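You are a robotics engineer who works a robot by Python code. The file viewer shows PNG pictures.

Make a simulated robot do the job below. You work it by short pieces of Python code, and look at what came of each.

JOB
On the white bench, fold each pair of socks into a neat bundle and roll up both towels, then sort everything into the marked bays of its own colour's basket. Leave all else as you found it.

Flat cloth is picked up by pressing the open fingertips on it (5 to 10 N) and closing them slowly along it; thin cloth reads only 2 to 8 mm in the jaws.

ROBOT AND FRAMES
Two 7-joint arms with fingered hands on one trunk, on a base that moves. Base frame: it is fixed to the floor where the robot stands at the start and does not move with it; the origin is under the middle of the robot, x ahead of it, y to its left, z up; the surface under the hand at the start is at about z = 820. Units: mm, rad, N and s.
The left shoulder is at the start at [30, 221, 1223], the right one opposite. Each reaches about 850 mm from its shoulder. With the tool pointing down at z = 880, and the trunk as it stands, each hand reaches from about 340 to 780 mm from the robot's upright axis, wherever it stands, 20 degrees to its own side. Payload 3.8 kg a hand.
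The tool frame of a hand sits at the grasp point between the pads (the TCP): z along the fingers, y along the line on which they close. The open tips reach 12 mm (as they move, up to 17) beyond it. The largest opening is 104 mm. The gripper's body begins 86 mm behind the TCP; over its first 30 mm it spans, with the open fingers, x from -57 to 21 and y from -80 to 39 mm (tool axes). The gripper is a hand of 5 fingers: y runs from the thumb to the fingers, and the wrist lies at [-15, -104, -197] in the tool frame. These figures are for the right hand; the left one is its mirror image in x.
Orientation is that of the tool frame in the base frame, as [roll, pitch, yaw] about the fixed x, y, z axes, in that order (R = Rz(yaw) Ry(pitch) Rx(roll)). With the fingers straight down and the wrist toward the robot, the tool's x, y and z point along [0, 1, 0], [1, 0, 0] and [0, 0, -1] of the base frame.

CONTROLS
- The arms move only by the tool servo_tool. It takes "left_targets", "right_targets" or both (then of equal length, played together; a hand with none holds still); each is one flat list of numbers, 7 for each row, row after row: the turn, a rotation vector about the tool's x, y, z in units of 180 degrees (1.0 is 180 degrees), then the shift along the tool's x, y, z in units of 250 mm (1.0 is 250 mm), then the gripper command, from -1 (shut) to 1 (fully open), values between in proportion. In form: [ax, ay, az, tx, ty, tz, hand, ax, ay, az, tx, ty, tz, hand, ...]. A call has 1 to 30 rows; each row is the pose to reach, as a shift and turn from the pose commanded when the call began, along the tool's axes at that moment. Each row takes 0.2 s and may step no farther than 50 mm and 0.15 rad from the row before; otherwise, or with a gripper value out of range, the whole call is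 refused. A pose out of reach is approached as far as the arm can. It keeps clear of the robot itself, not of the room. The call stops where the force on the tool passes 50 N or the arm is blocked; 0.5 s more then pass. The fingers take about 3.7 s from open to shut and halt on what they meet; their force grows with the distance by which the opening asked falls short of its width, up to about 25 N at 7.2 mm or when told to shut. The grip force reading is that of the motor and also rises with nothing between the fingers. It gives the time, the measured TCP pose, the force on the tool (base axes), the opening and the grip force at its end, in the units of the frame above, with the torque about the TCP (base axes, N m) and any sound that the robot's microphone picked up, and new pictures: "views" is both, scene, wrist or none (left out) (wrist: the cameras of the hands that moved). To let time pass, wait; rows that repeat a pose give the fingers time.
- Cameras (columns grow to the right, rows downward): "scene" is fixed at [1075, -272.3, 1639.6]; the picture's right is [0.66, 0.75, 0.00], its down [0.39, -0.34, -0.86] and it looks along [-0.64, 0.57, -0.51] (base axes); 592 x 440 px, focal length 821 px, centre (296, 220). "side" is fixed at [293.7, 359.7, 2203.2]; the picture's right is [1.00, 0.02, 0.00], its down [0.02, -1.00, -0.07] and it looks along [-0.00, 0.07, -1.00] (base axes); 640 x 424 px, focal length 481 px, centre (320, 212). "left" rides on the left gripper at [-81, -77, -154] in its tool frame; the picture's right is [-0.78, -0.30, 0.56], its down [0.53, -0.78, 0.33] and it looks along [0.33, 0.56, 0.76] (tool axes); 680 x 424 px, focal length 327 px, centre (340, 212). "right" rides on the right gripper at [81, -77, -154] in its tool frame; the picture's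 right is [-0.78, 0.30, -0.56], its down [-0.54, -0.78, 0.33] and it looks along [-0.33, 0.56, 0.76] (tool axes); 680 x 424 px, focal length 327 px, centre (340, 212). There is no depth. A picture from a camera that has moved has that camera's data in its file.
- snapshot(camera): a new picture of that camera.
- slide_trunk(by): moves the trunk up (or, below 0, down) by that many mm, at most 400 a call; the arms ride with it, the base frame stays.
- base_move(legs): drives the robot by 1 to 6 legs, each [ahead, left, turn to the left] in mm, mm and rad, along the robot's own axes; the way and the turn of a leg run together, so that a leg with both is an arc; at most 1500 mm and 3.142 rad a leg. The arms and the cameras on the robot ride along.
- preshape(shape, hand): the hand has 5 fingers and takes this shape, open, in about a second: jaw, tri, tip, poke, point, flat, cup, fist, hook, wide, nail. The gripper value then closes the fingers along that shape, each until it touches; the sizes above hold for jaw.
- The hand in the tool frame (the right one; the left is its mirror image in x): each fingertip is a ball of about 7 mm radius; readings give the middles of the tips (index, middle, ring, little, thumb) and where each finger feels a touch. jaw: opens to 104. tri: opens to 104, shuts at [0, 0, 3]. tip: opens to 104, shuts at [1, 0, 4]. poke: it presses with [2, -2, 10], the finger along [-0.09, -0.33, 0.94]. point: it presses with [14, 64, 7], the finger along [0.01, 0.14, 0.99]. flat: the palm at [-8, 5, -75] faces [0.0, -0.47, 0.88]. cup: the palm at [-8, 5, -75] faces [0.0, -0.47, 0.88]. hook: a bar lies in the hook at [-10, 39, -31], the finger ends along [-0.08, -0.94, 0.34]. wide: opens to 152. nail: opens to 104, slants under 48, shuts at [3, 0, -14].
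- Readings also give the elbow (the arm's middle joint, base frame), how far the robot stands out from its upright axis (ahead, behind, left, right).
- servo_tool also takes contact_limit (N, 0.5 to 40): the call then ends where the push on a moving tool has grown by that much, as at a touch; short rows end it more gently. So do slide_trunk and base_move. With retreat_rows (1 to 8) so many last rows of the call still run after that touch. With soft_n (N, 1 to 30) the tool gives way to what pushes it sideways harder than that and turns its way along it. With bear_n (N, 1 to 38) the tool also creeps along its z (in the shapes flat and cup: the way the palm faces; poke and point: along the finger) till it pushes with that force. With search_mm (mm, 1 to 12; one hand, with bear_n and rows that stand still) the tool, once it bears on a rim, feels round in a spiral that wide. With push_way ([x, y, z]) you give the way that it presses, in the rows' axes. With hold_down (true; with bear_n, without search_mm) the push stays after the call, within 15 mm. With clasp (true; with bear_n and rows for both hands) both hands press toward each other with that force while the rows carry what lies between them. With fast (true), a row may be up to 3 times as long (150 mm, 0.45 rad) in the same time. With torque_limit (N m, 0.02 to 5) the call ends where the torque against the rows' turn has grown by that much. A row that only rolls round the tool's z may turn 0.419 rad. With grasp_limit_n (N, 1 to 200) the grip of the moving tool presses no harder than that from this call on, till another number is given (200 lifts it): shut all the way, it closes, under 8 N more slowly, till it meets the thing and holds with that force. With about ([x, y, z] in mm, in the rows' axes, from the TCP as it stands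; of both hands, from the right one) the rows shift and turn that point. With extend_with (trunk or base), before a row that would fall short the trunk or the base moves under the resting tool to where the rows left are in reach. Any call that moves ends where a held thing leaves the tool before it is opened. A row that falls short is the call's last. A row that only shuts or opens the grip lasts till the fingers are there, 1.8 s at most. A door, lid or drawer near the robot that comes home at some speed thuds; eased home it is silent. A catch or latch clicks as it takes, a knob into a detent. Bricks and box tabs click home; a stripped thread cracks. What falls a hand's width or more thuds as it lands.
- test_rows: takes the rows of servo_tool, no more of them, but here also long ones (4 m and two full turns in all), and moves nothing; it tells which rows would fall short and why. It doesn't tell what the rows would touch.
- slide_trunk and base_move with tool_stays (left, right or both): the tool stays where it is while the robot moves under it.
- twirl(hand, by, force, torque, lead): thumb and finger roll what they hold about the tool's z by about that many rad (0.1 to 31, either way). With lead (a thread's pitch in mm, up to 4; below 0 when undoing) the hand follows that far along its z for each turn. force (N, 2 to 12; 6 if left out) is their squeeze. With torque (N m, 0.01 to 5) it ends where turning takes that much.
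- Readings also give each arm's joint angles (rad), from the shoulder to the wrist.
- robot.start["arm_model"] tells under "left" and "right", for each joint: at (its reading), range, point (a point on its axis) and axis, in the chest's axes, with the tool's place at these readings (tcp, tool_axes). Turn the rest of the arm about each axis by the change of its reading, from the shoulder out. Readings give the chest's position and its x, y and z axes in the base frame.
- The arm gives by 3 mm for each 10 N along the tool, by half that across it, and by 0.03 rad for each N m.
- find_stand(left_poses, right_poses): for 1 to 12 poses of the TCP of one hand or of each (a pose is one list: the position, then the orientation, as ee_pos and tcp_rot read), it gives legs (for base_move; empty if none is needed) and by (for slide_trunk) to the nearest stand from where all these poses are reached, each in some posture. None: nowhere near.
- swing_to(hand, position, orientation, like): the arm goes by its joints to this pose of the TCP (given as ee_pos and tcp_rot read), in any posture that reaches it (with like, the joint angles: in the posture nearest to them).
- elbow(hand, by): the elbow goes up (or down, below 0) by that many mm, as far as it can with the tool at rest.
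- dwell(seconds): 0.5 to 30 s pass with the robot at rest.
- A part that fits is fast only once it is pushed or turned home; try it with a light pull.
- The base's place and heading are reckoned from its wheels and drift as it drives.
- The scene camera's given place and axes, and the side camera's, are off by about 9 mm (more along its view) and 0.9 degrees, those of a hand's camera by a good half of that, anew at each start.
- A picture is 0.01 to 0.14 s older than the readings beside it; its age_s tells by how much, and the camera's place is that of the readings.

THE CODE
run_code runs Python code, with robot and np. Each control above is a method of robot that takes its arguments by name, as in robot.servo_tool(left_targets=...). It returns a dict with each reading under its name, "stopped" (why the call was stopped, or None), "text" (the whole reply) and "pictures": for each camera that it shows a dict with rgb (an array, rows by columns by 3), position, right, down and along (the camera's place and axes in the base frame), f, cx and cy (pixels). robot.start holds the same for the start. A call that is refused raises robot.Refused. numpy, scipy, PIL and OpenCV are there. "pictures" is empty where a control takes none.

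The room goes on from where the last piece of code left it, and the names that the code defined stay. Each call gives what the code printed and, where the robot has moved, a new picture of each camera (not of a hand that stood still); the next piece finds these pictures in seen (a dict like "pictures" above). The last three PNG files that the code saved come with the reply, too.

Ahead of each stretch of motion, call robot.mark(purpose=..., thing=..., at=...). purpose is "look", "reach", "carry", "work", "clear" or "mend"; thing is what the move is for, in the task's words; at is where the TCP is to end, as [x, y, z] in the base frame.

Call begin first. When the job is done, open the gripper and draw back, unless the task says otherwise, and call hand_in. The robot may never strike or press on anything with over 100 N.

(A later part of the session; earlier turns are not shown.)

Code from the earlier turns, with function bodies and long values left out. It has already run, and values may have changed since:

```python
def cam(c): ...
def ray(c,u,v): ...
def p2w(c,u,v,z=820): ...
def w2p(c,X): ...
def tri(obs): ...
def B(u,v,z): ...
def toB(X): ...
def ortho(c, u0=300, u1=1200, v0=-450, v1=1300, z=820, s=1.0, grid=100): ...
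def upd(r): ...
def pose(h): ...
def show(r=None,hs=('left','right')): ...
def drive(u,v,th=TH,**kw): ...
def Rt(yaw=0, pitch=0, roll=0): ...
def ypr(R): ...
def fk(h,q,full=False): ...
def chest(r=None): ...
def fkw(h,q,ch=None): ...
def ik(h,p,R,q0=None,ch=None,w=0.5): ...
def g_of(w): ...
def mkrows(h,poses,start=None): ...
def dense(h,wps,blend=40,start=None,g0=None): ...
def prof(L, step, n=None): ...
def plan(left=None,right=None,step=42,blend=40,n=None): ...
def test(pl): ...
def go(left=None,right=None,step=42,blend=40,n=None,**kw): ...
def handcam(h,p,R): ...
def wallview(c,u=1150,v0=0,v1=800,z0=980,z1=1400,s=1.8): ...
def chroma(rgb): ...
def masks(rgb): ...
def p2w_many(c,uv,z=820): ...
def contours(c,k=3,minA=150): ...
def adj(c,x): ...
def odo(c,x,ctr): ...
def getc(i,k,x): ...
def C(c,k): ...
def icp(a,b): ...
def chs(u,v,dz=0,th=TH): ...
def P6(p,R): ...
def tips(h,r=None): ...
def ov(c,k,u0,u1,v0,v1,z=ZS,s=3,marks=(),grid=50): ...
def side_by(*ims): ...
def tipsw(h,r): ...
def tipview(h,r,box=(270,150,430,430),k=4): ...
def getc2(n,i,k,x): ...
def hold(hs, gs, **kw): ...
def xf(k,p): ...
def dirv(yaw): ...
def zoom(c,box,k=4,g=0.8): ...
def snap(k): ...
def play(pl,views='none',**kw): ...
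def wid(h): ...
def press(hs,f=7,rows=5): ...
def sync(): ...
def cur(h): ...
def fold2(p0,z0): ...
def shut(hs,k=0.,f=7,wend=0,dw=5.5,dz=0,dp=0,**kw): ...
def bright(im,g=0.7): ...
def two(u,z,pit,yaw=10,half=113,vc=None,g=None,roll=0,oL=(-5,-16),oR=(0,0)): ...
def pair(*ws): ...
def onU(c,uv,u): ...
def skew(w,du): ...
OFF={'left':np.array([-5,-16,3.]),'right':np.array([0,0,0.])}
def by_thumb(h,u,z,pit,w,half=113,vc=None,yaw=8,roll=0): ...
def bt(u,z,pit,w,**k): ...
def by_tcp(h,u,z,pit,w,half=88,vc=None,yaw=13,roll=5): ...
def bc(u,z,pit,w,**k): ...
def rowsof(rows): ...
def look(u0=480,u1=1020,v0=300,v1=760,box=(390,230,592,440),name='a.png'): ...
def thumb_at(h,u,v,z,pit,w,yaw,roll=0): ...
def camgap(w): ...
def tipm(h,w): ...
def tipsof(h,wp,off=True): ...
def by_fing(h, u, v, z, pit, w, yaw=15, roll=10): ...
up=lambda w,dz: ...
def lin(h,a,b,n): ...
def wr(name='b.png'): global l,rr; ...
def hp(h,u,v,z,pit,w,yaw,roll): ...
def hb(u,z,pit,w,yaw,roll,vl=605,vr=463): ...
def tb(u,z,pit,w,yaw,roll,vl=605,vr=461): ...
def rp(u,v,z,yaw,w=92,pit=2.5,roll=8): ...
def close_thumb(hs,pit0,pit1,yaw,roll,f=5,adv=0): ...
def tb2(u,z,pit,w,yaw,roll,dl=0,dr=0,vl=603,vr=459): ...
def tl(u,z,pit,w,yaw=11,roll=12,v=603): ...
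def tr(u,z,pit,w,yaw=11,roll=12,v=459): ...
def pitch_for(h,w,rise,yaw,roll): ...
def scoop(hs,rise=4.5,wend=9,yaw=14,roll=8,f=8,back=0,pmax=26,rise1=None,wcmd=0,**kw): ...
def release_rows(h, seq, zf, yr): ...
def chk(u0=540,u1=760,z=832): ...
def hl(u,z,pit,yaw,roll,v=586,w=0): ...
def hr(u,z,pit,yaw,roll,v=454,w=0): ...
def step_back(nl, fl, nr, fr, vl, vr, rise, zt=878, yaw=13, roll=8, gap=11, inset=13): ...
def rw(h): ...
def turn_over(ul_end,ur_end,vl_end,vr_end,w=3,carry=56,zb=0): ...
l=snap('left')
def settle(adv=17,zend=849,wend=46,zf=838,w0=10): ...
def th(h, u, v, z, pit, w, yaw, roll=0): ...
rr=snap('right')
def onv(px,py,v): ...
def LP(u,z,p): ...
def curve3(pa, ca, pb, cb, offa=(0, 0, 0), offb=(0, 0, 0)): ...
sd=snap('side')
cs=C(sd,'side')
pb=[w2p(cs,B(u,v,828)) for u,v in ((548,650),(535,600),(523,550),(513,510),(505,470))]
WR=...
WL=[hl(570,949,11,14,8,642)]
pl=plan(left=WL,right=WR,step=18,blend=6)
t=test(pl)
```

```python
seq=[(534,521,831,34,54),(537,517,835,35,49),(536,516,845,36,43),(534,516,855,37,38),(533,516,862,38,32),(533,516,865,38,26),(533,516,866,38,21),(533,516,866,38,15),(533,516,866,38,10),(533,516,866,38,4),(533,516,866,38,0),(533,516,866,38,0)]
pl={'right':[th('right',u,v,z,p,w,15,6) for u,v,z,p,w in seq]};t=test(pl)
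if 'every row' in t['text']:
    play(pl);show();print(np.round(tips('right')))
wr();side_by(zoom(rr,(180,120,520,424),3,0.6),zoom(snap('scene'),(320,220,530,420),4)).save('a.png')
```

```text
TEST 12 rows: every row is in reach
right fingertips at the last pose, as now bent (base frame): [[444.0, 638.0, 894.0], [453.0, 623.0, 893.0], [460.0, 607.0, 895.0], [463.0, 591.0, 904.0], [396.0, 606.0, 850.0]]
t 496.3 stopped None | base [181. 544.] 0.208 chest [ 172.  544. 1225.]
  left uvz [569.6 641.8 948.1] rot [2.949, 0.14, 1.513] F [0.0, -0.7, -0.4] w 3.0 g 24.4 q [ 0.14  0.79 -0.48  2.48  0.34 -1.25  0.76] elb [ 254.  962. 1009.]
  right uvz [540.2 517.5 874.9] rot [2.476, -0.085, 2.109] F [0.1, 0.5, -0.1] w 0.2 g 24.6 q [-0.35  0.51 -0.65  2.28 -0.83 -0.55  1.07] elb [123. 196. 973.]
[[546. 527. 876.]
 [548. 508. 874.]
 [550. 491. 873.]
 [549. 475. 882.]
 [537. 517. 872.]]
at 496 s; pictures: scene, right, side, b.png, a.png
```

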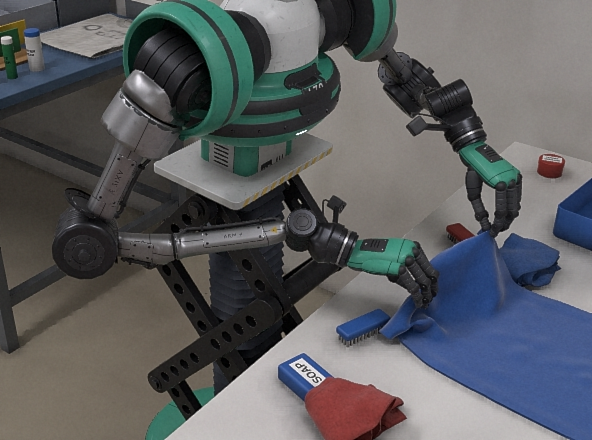

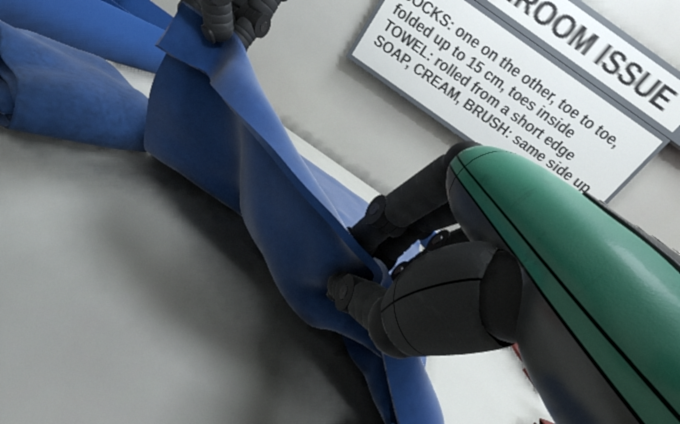

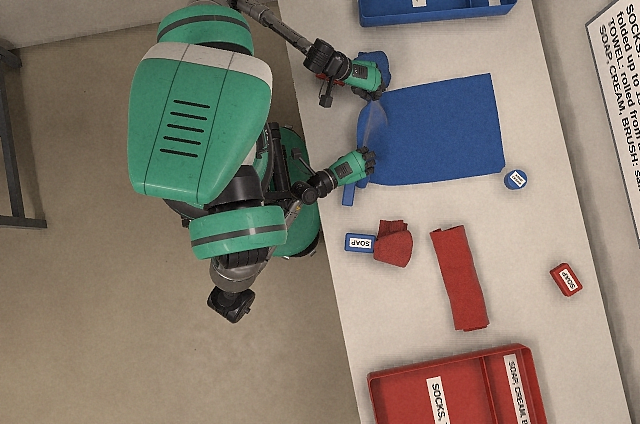

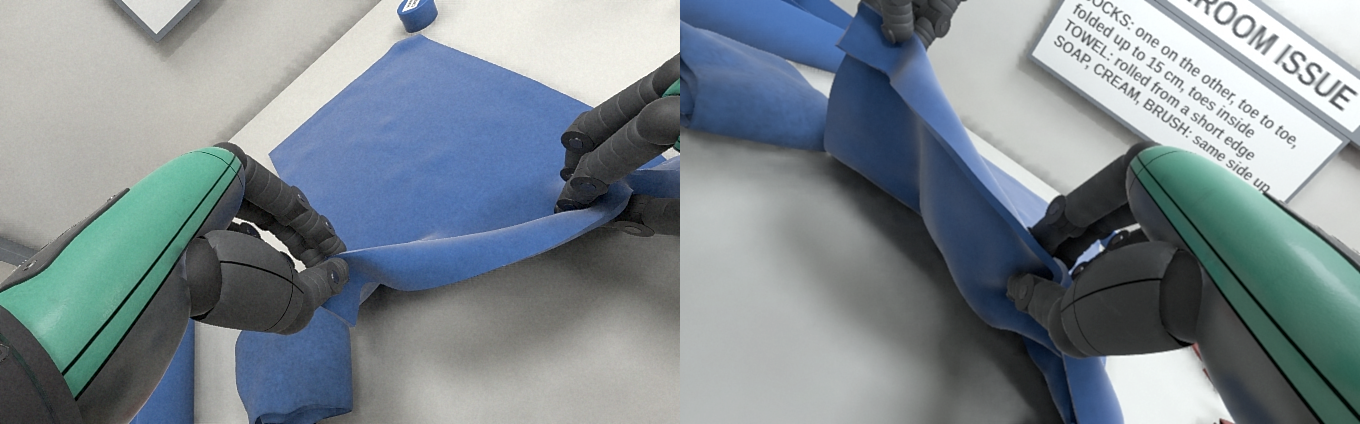

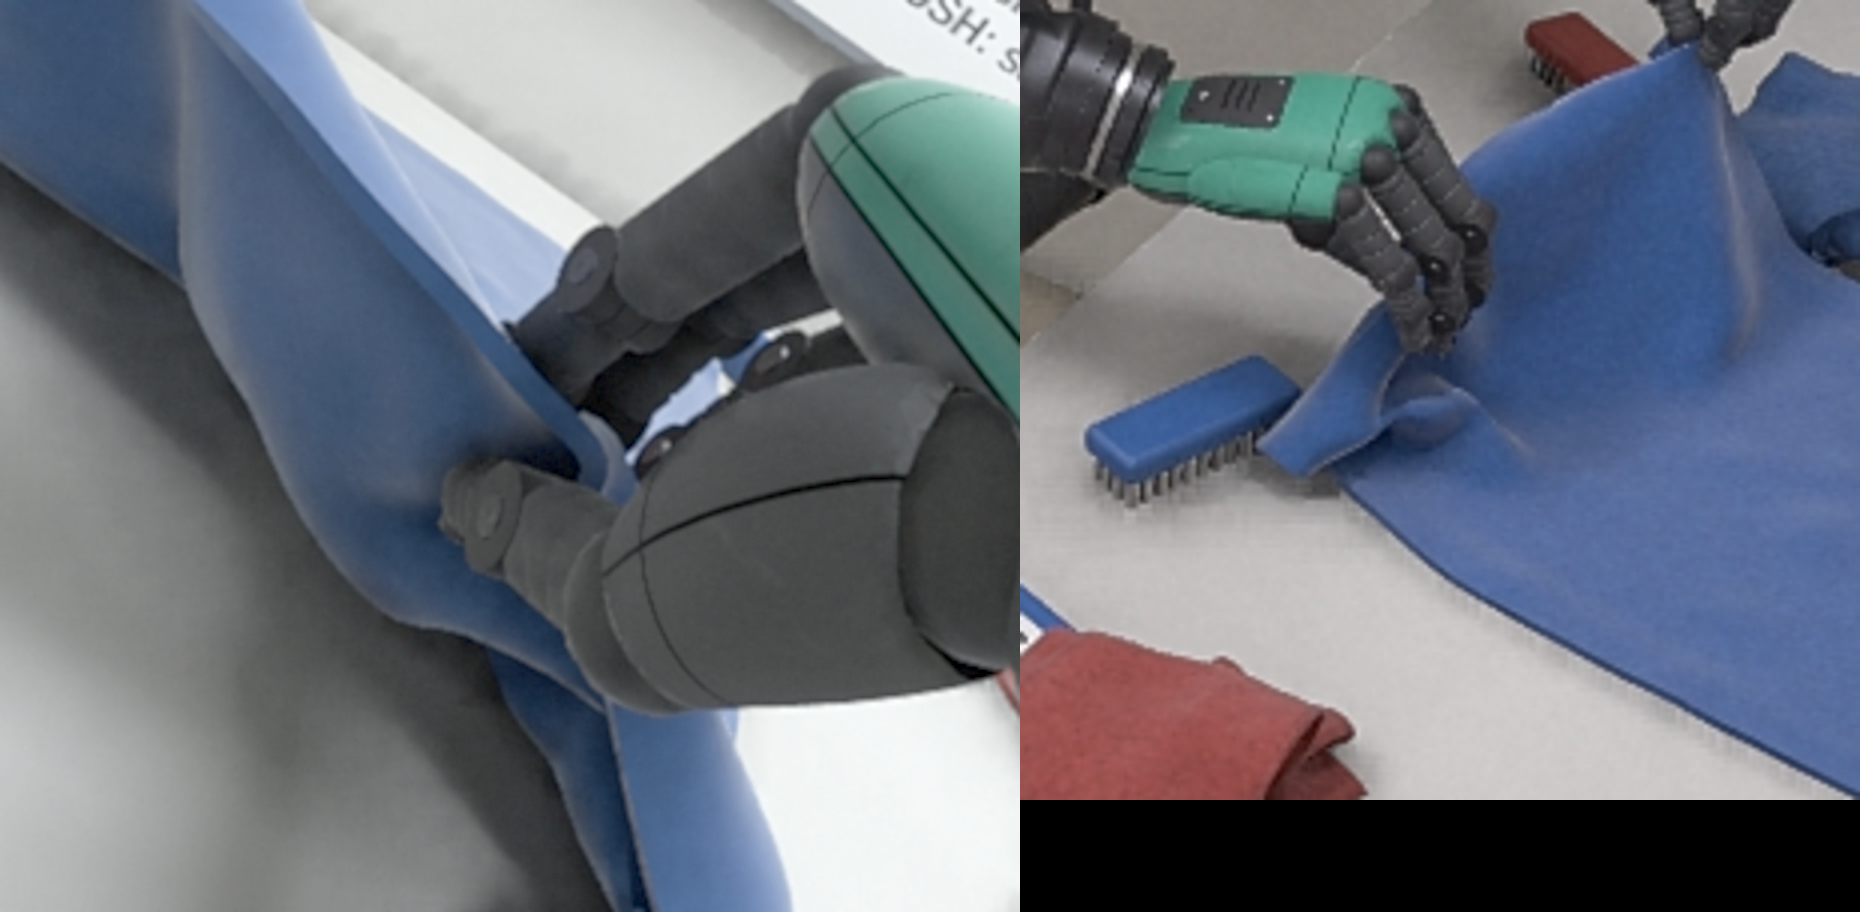

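```python
robot.mark(purpose='work',thing='blue towel (straighten the near end)',at=B(538,494,925).tolist())
drive(140,550,tool_stays='both');sync();show()
pl=plan(left=[hl(548,915,13,14,8,645)],right=[hr(540,900,32,16,6,508),hr(540,928,26,16,6,494)],step=18,blend=10);t=test(pl)
print([camgap(x).tolist() for x in zip(pl['left'],pl['right'])])
if 'every row' in t['text']:
    play(pl);show()
look(420,1020,300,760,box=(320,200,530,400));wr()
```

```text
t 498.0 stopped None | base [140. 548.] 0.209 chest [ 133.  551. 1226.]
  left uvz [571.3 642.  948.4] rot [2.951, 0.139, 1.513] F [-0.3, -0.4, -0.5] w 3.0 g 24.8 q [ 0.27  0.7  -0.53  2.34  0.38 -1.26  0.69] elb [ 245.  949. 1001.]
  right uvz [541.4 518.2 874.9] rot [2.477, -0.084, 2.111] F [-0.1, 1.2, -0.3] w 0.0 g 25.2 q [-0.21  0.53 -0.65  2.21 -0.69 -0.57  1.04] elb [123. 198. 965.]
TEST 5 rows: every row is in reach
left fingertips at the last pose, as now bent (base frame): [[416.0, 742.0, 914.0], [411.0, 755.0, 912.0], [406.0, 772.0, 911.0], [406.0, 788.0, 922.0], [400.0, 745.0, 915.0]]
right fingertips at the last pose, as now bent (base frame): [[428.0, 606.0, 927.0], [434.0, 589.0, 926.0], [438.0, 571.0, 925.0], [443.0, 556.0, 935.0], [420.0, 595.0, 925.0]]
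[[78.0, 76.0, 123.0], [67.0, 82.0, 93.0], [56.0, 88.0, 63.0], [43.0, 95.0, 32.0], [38.0, 98.0, 18.0]]
t 499.5 stopped None | base [140. 548.] 0.209 chest [ 132.  551. 1226.]
  left uvz [546.6 643.  915.3] rot [2.912, 0.139, 1.502] F [0.2, -3.4, 1.0] w 3.0 g 24.9 q [ 0.11  0.76 -0.53  2.38  0.25 -1.11  0.74] elb [ 206.  961. 1001.]
  right uvz [538.6 495.1 927.7] rot [2.685, -0.097, 2.105] F [-0.3, 3.7, -1.2] w 0.0 g 24.9 q [ 0.02  0.7  -0.65  2.42 -0.13 -0.95  0.83] elb [181. 155. 988.]
at 500 s; pictures: scene, right, left, side, a.png, b.png
```

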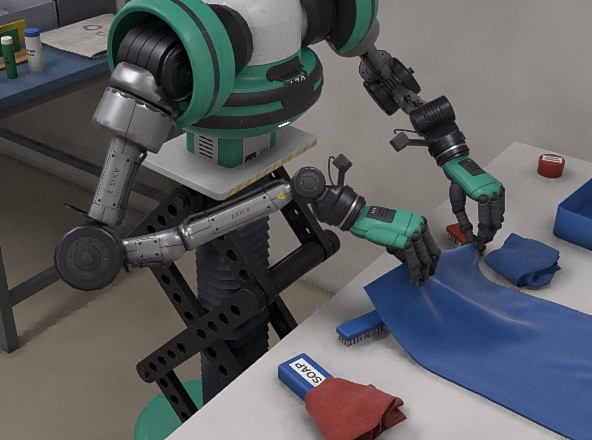

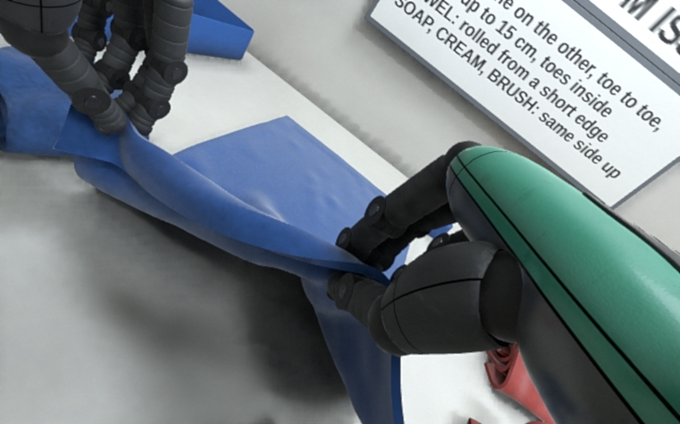

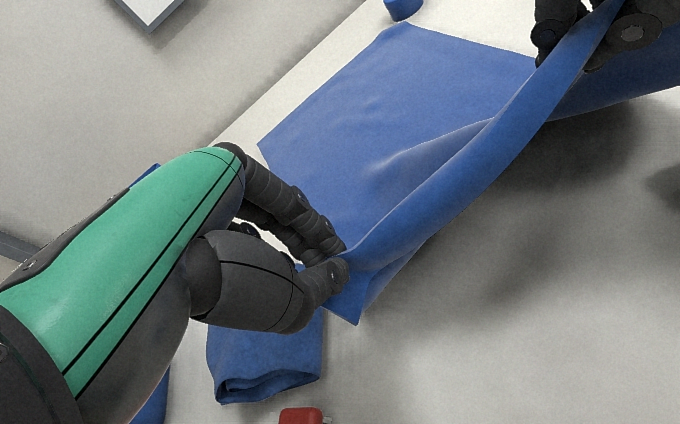

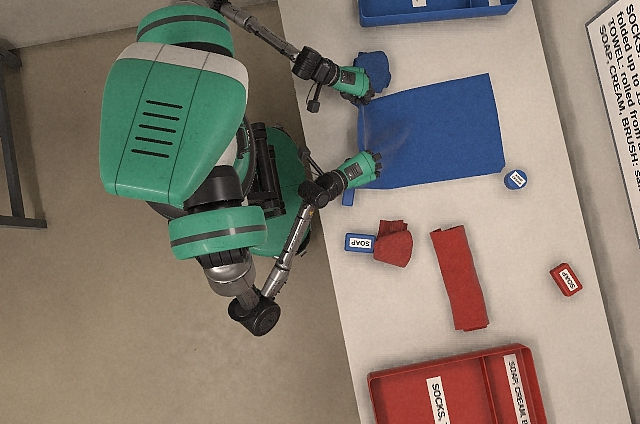

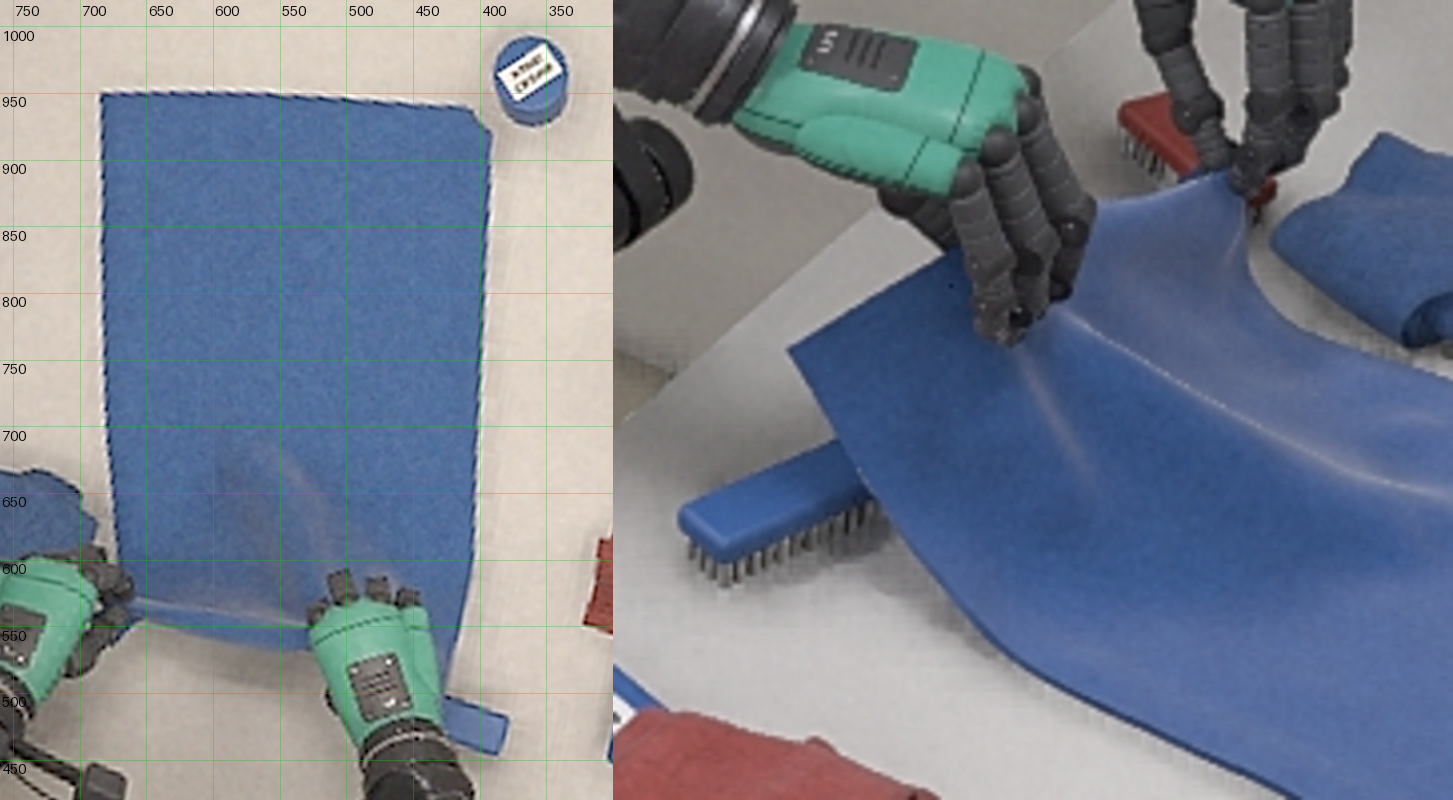

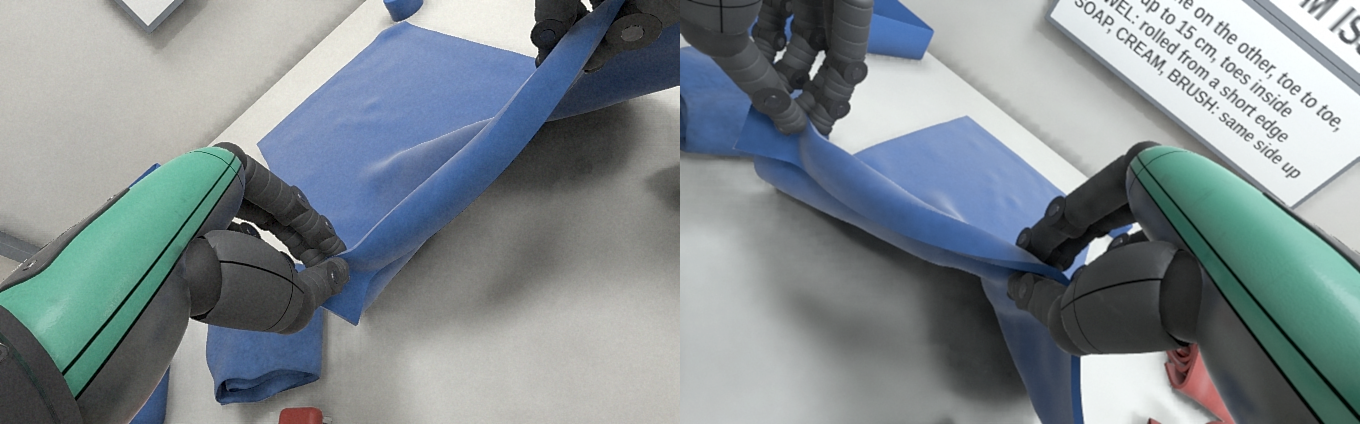

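```python
robot.mark(purpose='reach',thing='blue towel, near edge',at=B(525,612,900).tolist())
sync()
L1=[hl(546,916,13,14,8,641,5),hl(546,917,13,14,8,640,11),hl(545,919,14,14,8,640,17),hl(544,923,16,14,8,638,23),hl(540,928,18,15,8,635,29),hl(532,931,20,15,8,630,35),hl(522,931,23,16,8,624,41),hl(514,928,25,16,8,620,46),hl(511,926,26,16,8,618,50)]
pl={'left':L1};print([camgap((x,pose('right')+(0,))).tolist() for x in L1]);t=test(pl)
if 'every row' in t['text']:
    play(pl);show();print(np.round(tips('left')))
look(420,1020,300,760,box=(320,200,530,400));wr()
```

```text
[[37.0, 93.0, 19.0], [37.0, 92.0, 20.0], [34.0, 92.0, 20.0], [28.0, 92.0, 20.0], [19.0, 92.0, 21.0], [6.0, 88.0, 19.0], [-10.0, 86.0, 12.0], [-22.0, 84.0, 5.0], [-27.0, 82.0, 0.0]]
TEST 9 rows: every row is in reach
left fingertips at the last pose, as now bent (base frame): [[386.0, 709.0, 928.0], [382.0, 723.0, 925.0], [379.0, 740.0, 923.0], [377.0, 756.0, 934.0], [371.0, 713.0, 925.0]]
t 502.4 stopped None | base [140. 548.] 0.209 chest [ 131.  551. 1226.]
  left uvz [511.7 620.2 926.3] rot [2.681, 0.122, 1.447] F [0.2, 0.1, 0.2] w 47.4 g 0.0 q [-0.16  0.76 -0.55  2.5  -0.16 -0.88  0.84] elb [ 147.  962. 1001.]
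  right uvz [538.7 493.9 928.4] rot [2.684, -0.097, 2.105] F [-0.2, 0.1, -0.8] w 0.0 g 25.1 q [ 0.01  0.7  -0.65  2.42 -0.13 -0.95  0.83] elb [181. 154. 988.]
[[539. 606. 938.]
 [545. 623. 936.]
 [550. 638. 936.]
 [551. 654. 946.]
 [485. 628. 909.]]
at 502 s; pictures: scene, left, side, a.png, b.png
```

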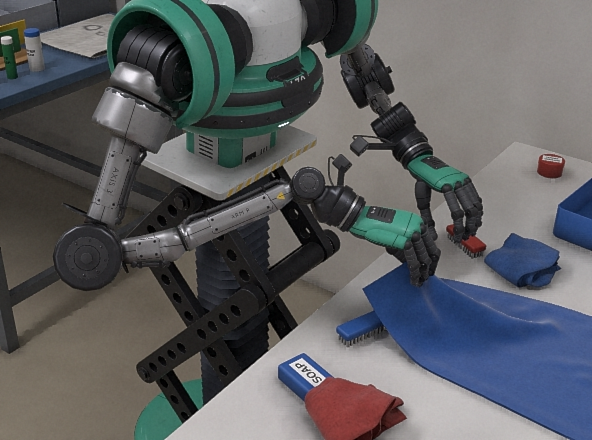

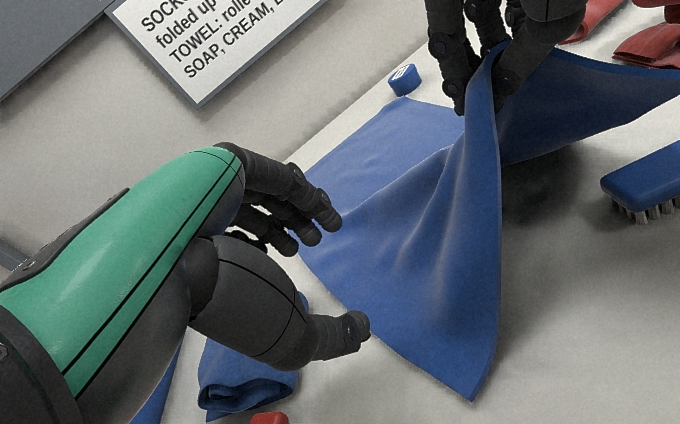

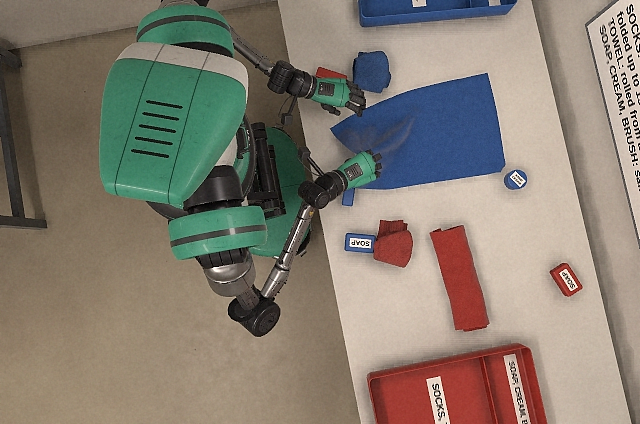

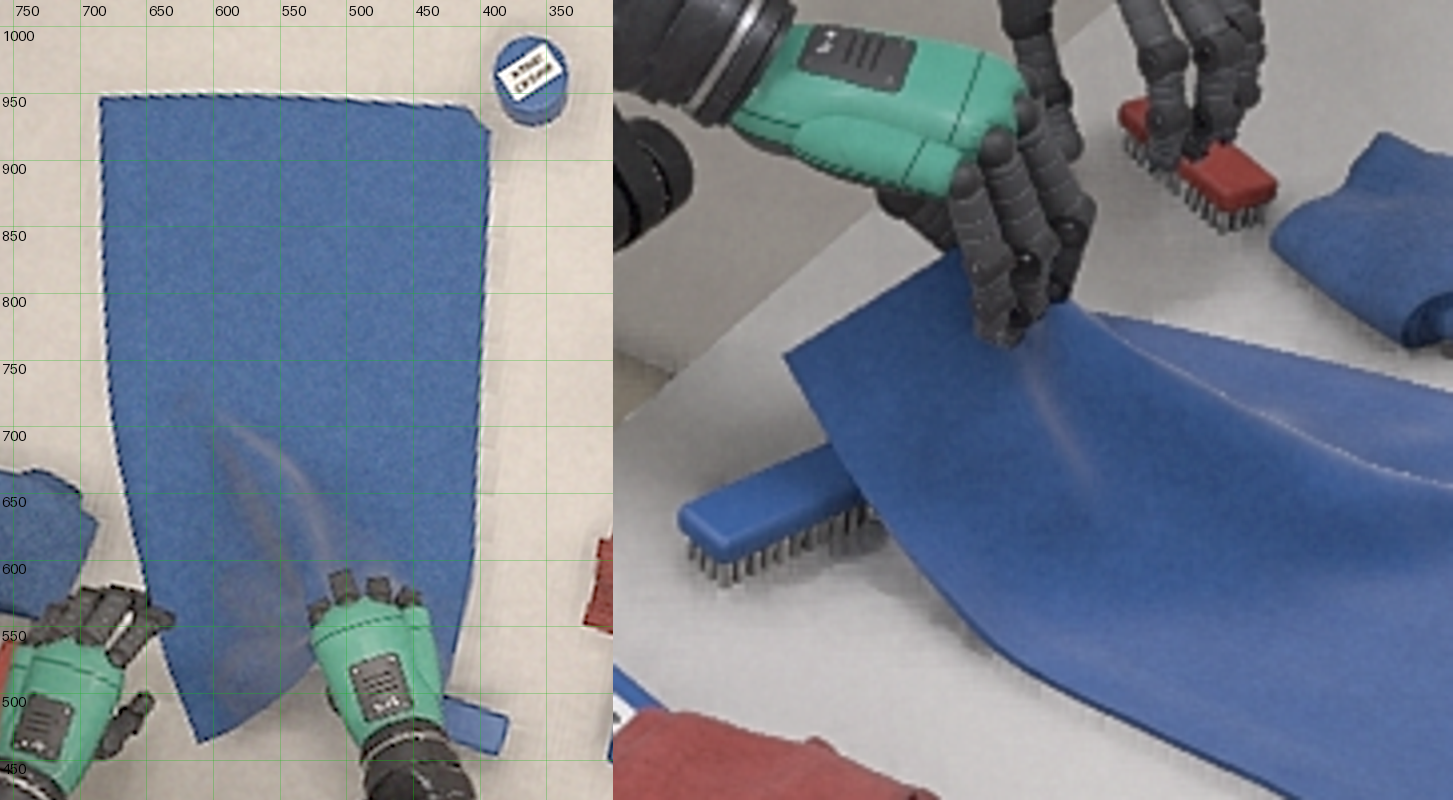

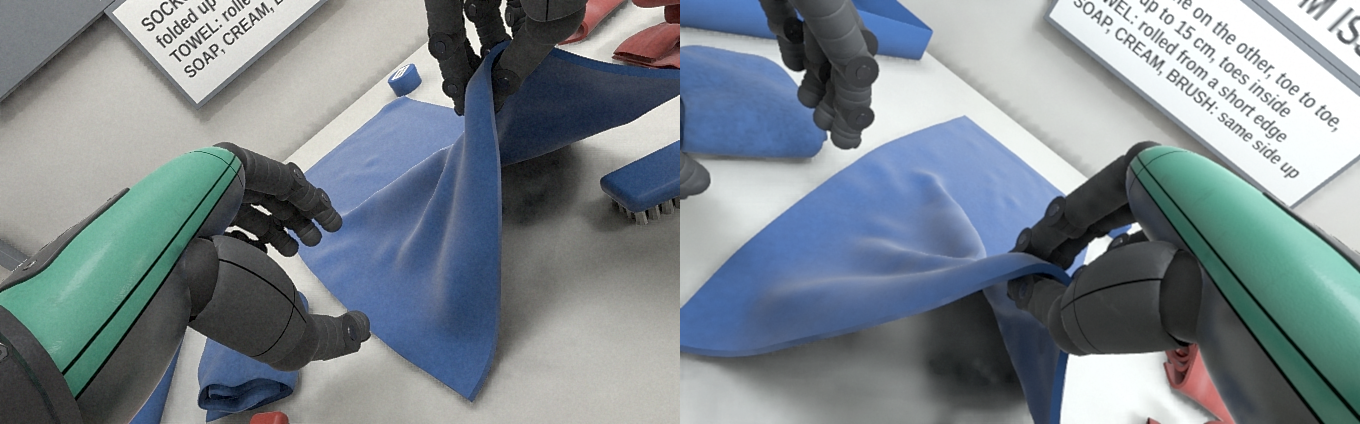

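```python
sd=snap('side');cs=C(sd,'side')
pl_=[(497,50),(493,100),(499,160),(501,220),(501,280),(499,330),(491,370),(474,401)]
pb=[w2p(cs,B(u,v,828)) for u,v in ((535,505),(512,528),(495,550),(480,572),(470,595),(463,612))]
print(curve3(pl_,C(l,'left'),pb,cs,OFF['left']))
pr=[(380,280),(345,268),(300,283),(240,303),(180,323),(120,343),(60,355),(0,354)]
print(curve3(pl_,C(l,'left'),pr,C(rr,'right'),OFF['left'],OFF['right']))
print(toB(p2w(C(l,'left'),474,401,829)))
side_by(bright(ov(sd,'side',430,620,470,680,z=828,s=4,grid=20)),zoom(l,(330,20,600,424),2,0.6)).save('a.png')
```

```text
[([465.0, 542.0, 988.0], np.float64(0.1)), ([464.0, 550.0, 974.0], np.float64(0.0)), ([466.0, 555.0, 951.0], np.float64(0.0)), ([467.0, 563.0, 924.0], np.float64(0.0)), ([467.0, 575.0, 894.0], np.float64(0.0)), ([467.0, 588.0, 865.0], np.float64(0.0)), ([463.0, 603.0, 848.0], np.float64(0.0)), ([467.0, 621.0, 826.0], np.float64(9.0))]
[([510.0, 509.0, 968.0], np.float64(13.2)), ([541.0, 498.0, 931.0], np.float64(0.1)), ([525.0, 519.0, 904.0], np.float64(0.2)), ([514.0, 539.0, 875.0], np.float64(0.1)), ([506.0, 559.0, 841.0], np.float64(0.0)), ([501.0, 579.0, 809.0], np.float64(0.1)), ([503.0, 598.0, 773.0], np.float64(0.2)), ([533.0, 624.0, 693.0], np.float64(0.0))]
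[463.85697951 604.80186618 829.        ]
at 502 s; pictures: a.png
```

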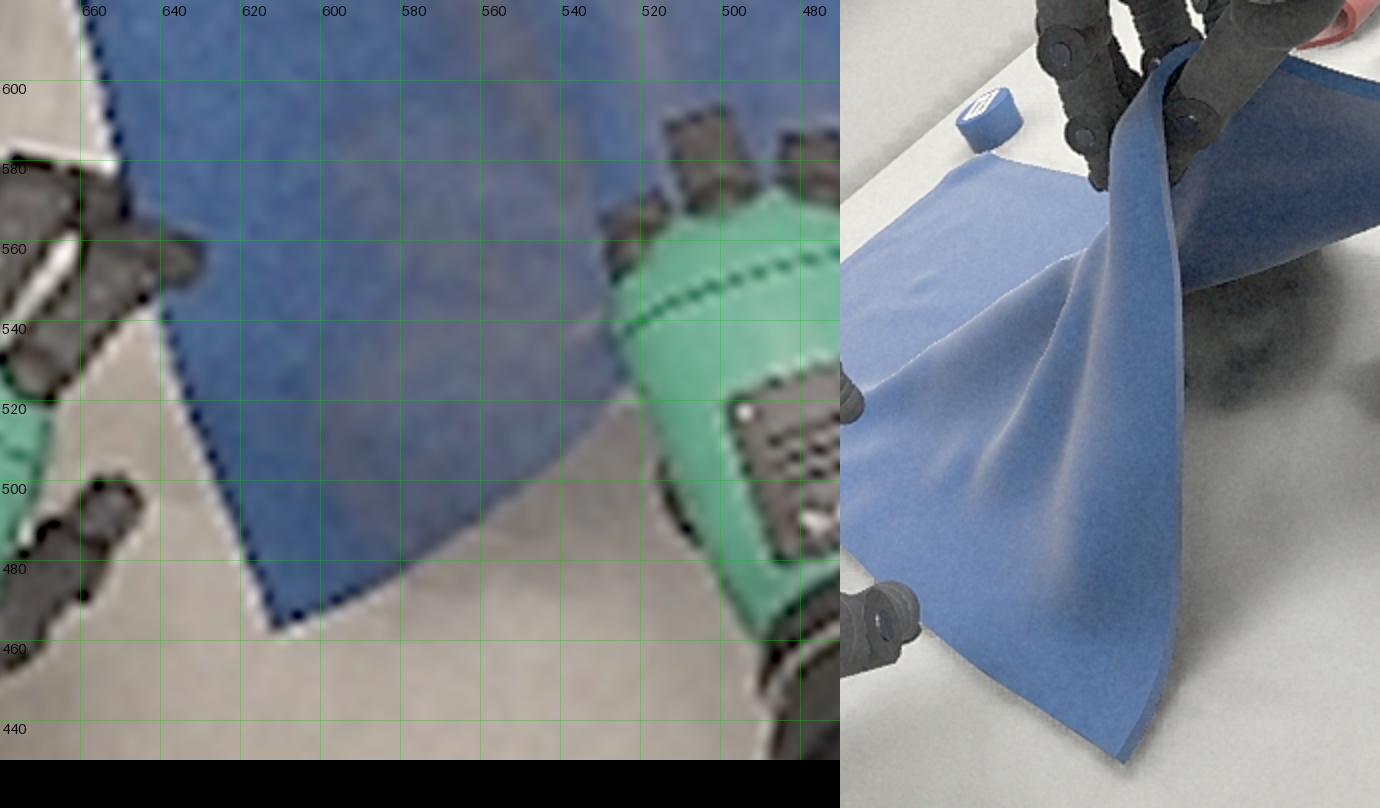

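```python
pb=[w2p(cs,B(u,v,828)) for u,v in ((545,500),(523,521),(500,546),(489,561),(480,576),(470,595),(462,612))]
print(curve3(pr,C(rr,'right'),pb,cs,OFF['right']))
for k,c in (('left',l),('right',rr)):
    print(k,np.round(toB(cam(C(c,k))[0])))
# where the other hand's fingertips and the brush show in each camera
print(np.round(w2p(C(l,'left'),[B(*t) for t in tips('right')])), np.round(w2p(C(rr,'right'),[B(*t) for t in tips('left')])))
print(np.round(toB([p2w(cs,*w2p(cs,B(*t)),828) for t in tips('left')])))
```

```text
[([527.0, 484.0, 949.0], np.float64(0.0)), ([503.0, 504.0, 958.0], np.float64(0.1)), ([498.0, 514.0, 942.0], np.float64(0.1)), ([491.0, 529.0, 919.0], np.float64(0.0)), ([486.0, 545.0, 892.0], np.float64(0.0)), ([481.0, 564.0, 858.0], np.float64(0.0)), ([475.0, 586.0, 828.0], np.float64(0.0)), ([466.0, 610.0, 814.0], np.float64(0.1))]
left [ 362.  600. 1035.]
right [ 395.  522. 1033.]
[[462. 133.]
 [483. 116.]
 [505. 101.]
 [517.  70.]
 [484. 126.]] [[189. 134.]
 [170. 115.]
 [155.  97.]
 [138.  62.]
 [ 34. 178.]]
[[554. 633. 828.]
 [560. 651. 828.]
 [566. 668. 828.]
 [569. 689. 828.]
 [492. 649. 828.]]
at 502 s; pictures: none, as the robot has not moved
```

```python
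sync()
WL=[th('left',468,600,895,29,54,10,10),th('left',462,562,852,33,58,3,12),th('left',466,554,837,34,58,1,12),th('left',497,564,836.5,34,58,0,12)]
WR=[hr(541,930,10,16,6,492)]
pl=plan(left=WL,right=WR,step=22,blend=8);print([camgap(x).tolist() for x in zip(pl['left'],pl['right'])]);t=test(pl)
print(tipsof('left',WL[-1],False))
if 'every row' in t['text']:
    play(pl);show();print(np.round(tips('left')))
wr();side_by(zoom(l,(180,100,520,424),3,0.6),zoom(rr,(0,100,400,424),2,0.6)).save('a.png')
```

```text
[[-35.0, 73.0, -9.0], [-49.0, 54.0, -25.0], [-59.0, 35.0, -47.0], [-67.0, 17.0, -70.0], [-75.0, -1.0, -93.0], [-73.0, -12.0, -113.0], [-60.0, -9.0, -119.0], [-55.0, -8.0, -121.0]]
TEST 8 rows: every row is in reach
left fingertips at the last pose, as now bent (base frame): [[426.0, 661.0, 874.0], [425.0, 677.0, 871.0], [422.0, 695.0, 871.0], [415.0, 710.0, 881.0], [372.0, 657.0, 838.0]]
right fingertips at the last pose, as now bent (base frame): [[430.0, 605.0, 927.0], [436.0, 588.0, 926.0], [440.0, 569.0, 927.0], [447.0, 556.0, 937.0], [423.0, 594.0, 928.0]]
[[557.6 557.9 877.7]
 [559.9 574.4 874.3]
 [560.5 591.4 875.3]
 [552.9 609.4 885.2]
 [497.  564.  836.5]]
t 504.5 stopped None | base [140. 548.] 0.209 chest [ 131.  550. 1226.]
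  left uvz [525.8 563.4 860.3] rot [2.541, 0.175, 1.658] F [-0.6, -0.7, 3.6] w 56.4 g 0.0 q [-0.31  0.29 -0.67  2.17 -0.89 -0.69  1.12] elb [ 88. 839. 950.]
  right uvz [540.7 492.1 929.9] rot [2.97, -0.1, 2.077] F [0.1, 0.5, -0.5] w 0.0 g 24.9 q [ 0.26  0.62 -0.65  2.37  0.23 -1.32  0.7 ] elb [239. 174. 984.]
[[558. 557. 879.]
 [559. 573. 875.]
 [560. 590. 874.]
 [557. 606. 885.]
 [498. 562. 838.]]
at 505 s; pictures: scene, right, left, side, b.png, a.png
```

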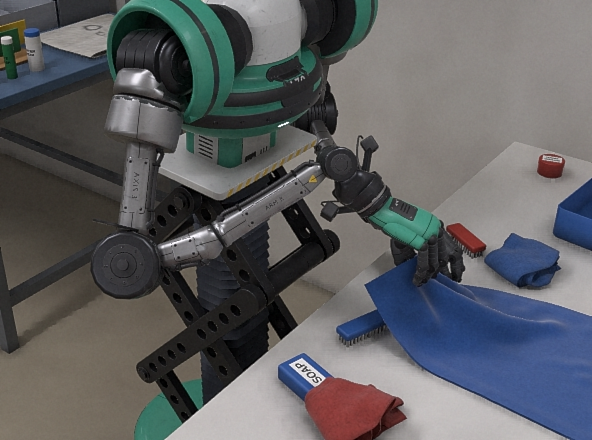

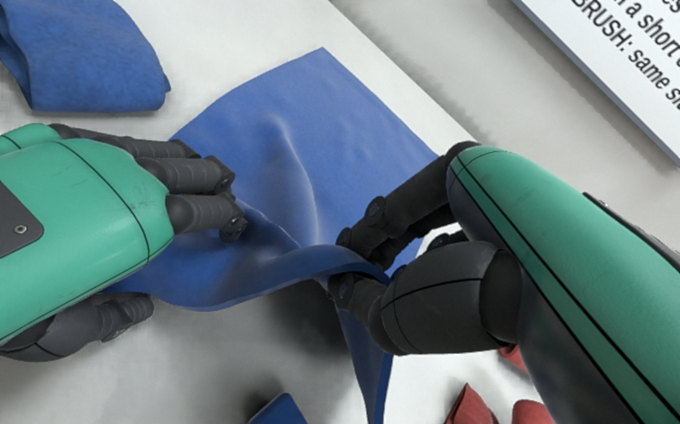

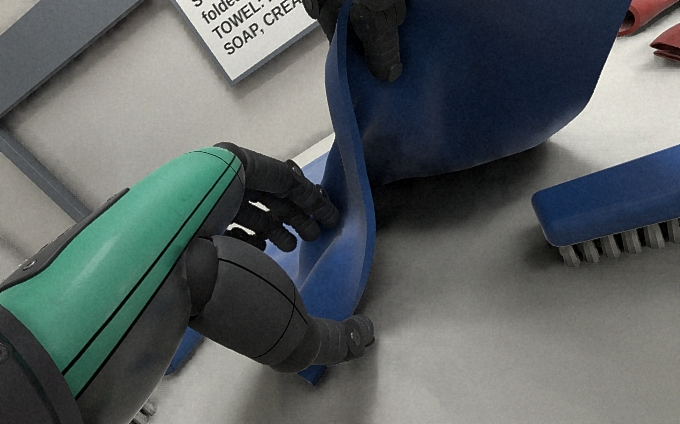

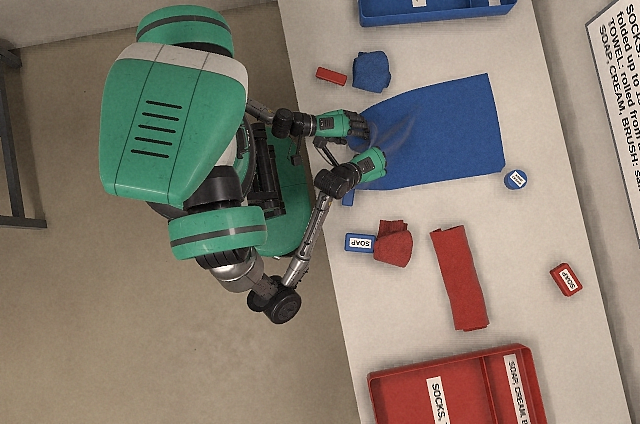

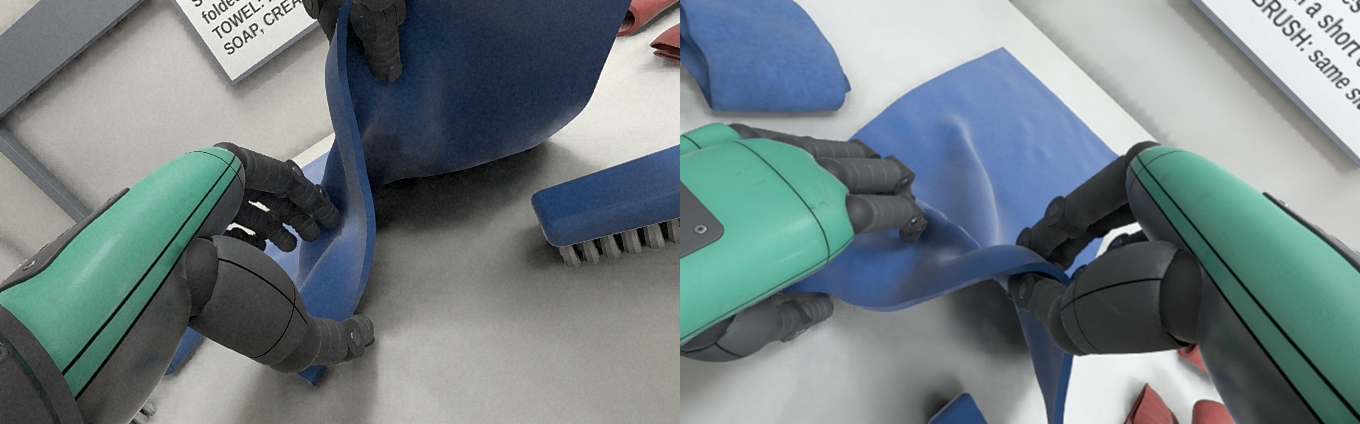

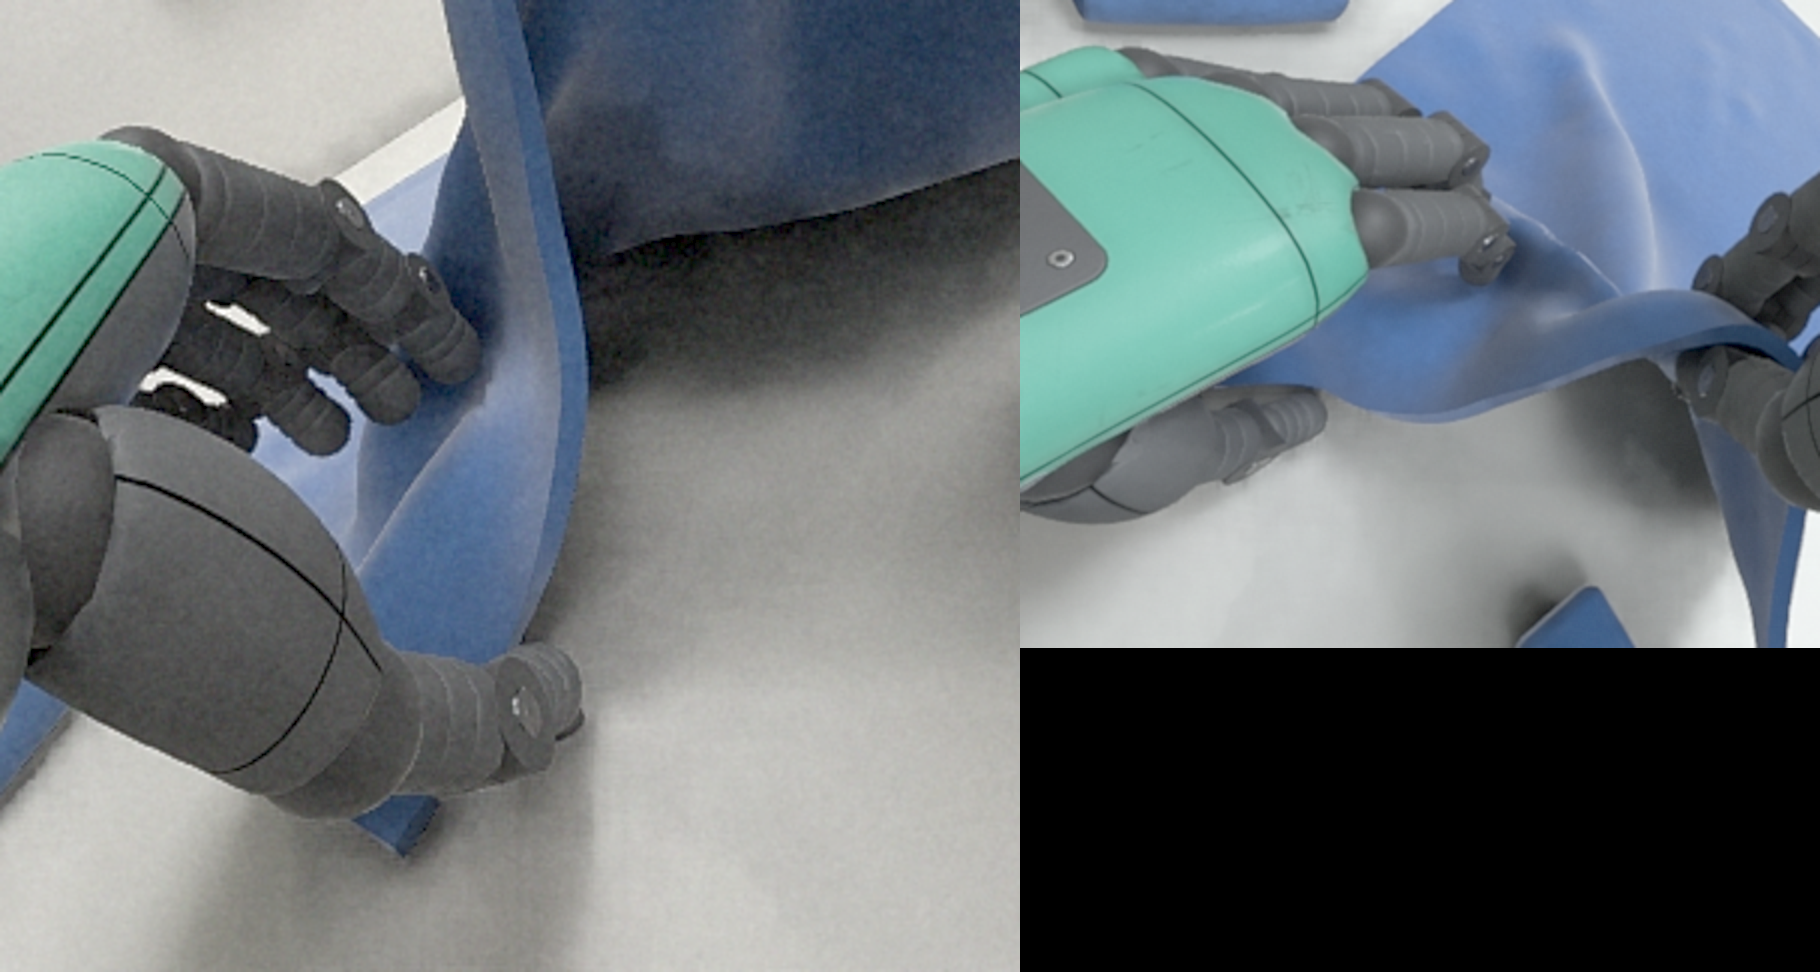

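```python
tl_=tips('left')
# offset between the two told frames from the left thumb and index as the right camera sees them
print(np.round(w2p(C(rr,'right'),[B(*t) for t in tl_])),np.round(w2p(C(l,'left'),[B(*t) for t in tips('right')])))
pr=[(385,280),(350,268),(300,282),(260,296),(220,308),(190,309),(165,302),(150,294)]
pl_=[(348,20),(349,80),(360,140),(373,200),(376,240),(370,275),(356,313)]
for off in ((-5,-16,6),(0,-10,8)):
    print(curve3(pl_,C(l,'left'),pr,C(rr,'right'),off,OFF['right']))
    print(curve3(pr,C(rr,'right'),pl_,C(l,'left'),OFF['right'],off))
print(toB(p2w(C(l,'left'),315,386,831)),toB(p2w(C(l,'left'),356,313,838)))
bright(ov(snap('side'),'side',430,640,450,700,z=828,s=4,grid=20)).save('a.png')
```

```text
[[245. 225.]
 [227. 211.]
 [207. 194.]
 [189. 171.]
 [158. 306.]] [[374. 103.]
 [407.  82.]
 [440.  63.]
 [457.  24.]
 [394.  89.]]
[([496.0, 519.0, 955.0], np.float64(0.1)), ([488.0, 527.0, 940.0], np.float64(0.1)), ([487.0, 533.0, 922.0], np.float64(0.1)), ([491.0, 540.0, 899.0], np.float64(0.0)), ([493.0, 547.0, 881.0], np.float64(0.0)), ([494.0, 557.0, 867.0], np.float64(0.1)), ([497.0, 573.0, 850.0], np.float64(3.9))]
[([525.0, 487.0, 966.0], np.float64(29.8)), ([523.0, 501.0, 960.0], np.float64(14.8)), ([503.0, 515.0, 956.0], np.float64(3.2)), ([492.0, 523.0, 948.0], np.float64(0.0)), ([487.0, 532.0, 927.0], np.float64(0.0)), ([491.0, 543.0, 891.0], np.float64(0.1)), ([494.0, 557.0, 867.0], np.float64(0.0)), ([496.0, 568.0, 855.0], np.float64(0.0))]
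[([510.0, 511.0, 955.0], np.float64(0.0)), ([501.0, 521.0, 937.0], np.float64(0.1)), ([498.0, 527.0, 916.0], np.float64(0.0)), ([499.0, 535.0, 891.0], np.float64(0.1)), ([499.0, 542.0, 873.0], np.float64(0.1)), ([499.0, 553.0, 858.0], np.float64(0.1)), ([501.0, 570.0, 840.0], np.float64(0.1))]
[([528.0, 486.0, 963.0], np.float64(24.1)), ([525.0, 501.0, 957.0], np.float64(8.6)), ([508.0, 514.0, 949.0], np.float64(0.0)), ([500.0, 522.0, 932.0], np.float64(0.0)), ([498.0, 532.0, 900.0], np.float64(0.0)), ([498.0, 544.0, 871.0], np.float64(0.0)), ([499.0, 559.0, 852.0], np.float64(0.1)), ([500.0, 571.0, 840.0], np.float64(0.8))]
[485.31423549 593.84724275 831.        ] [513.34503032 564.20244442 838.        ]
at 505 s; pictures: a.png
```

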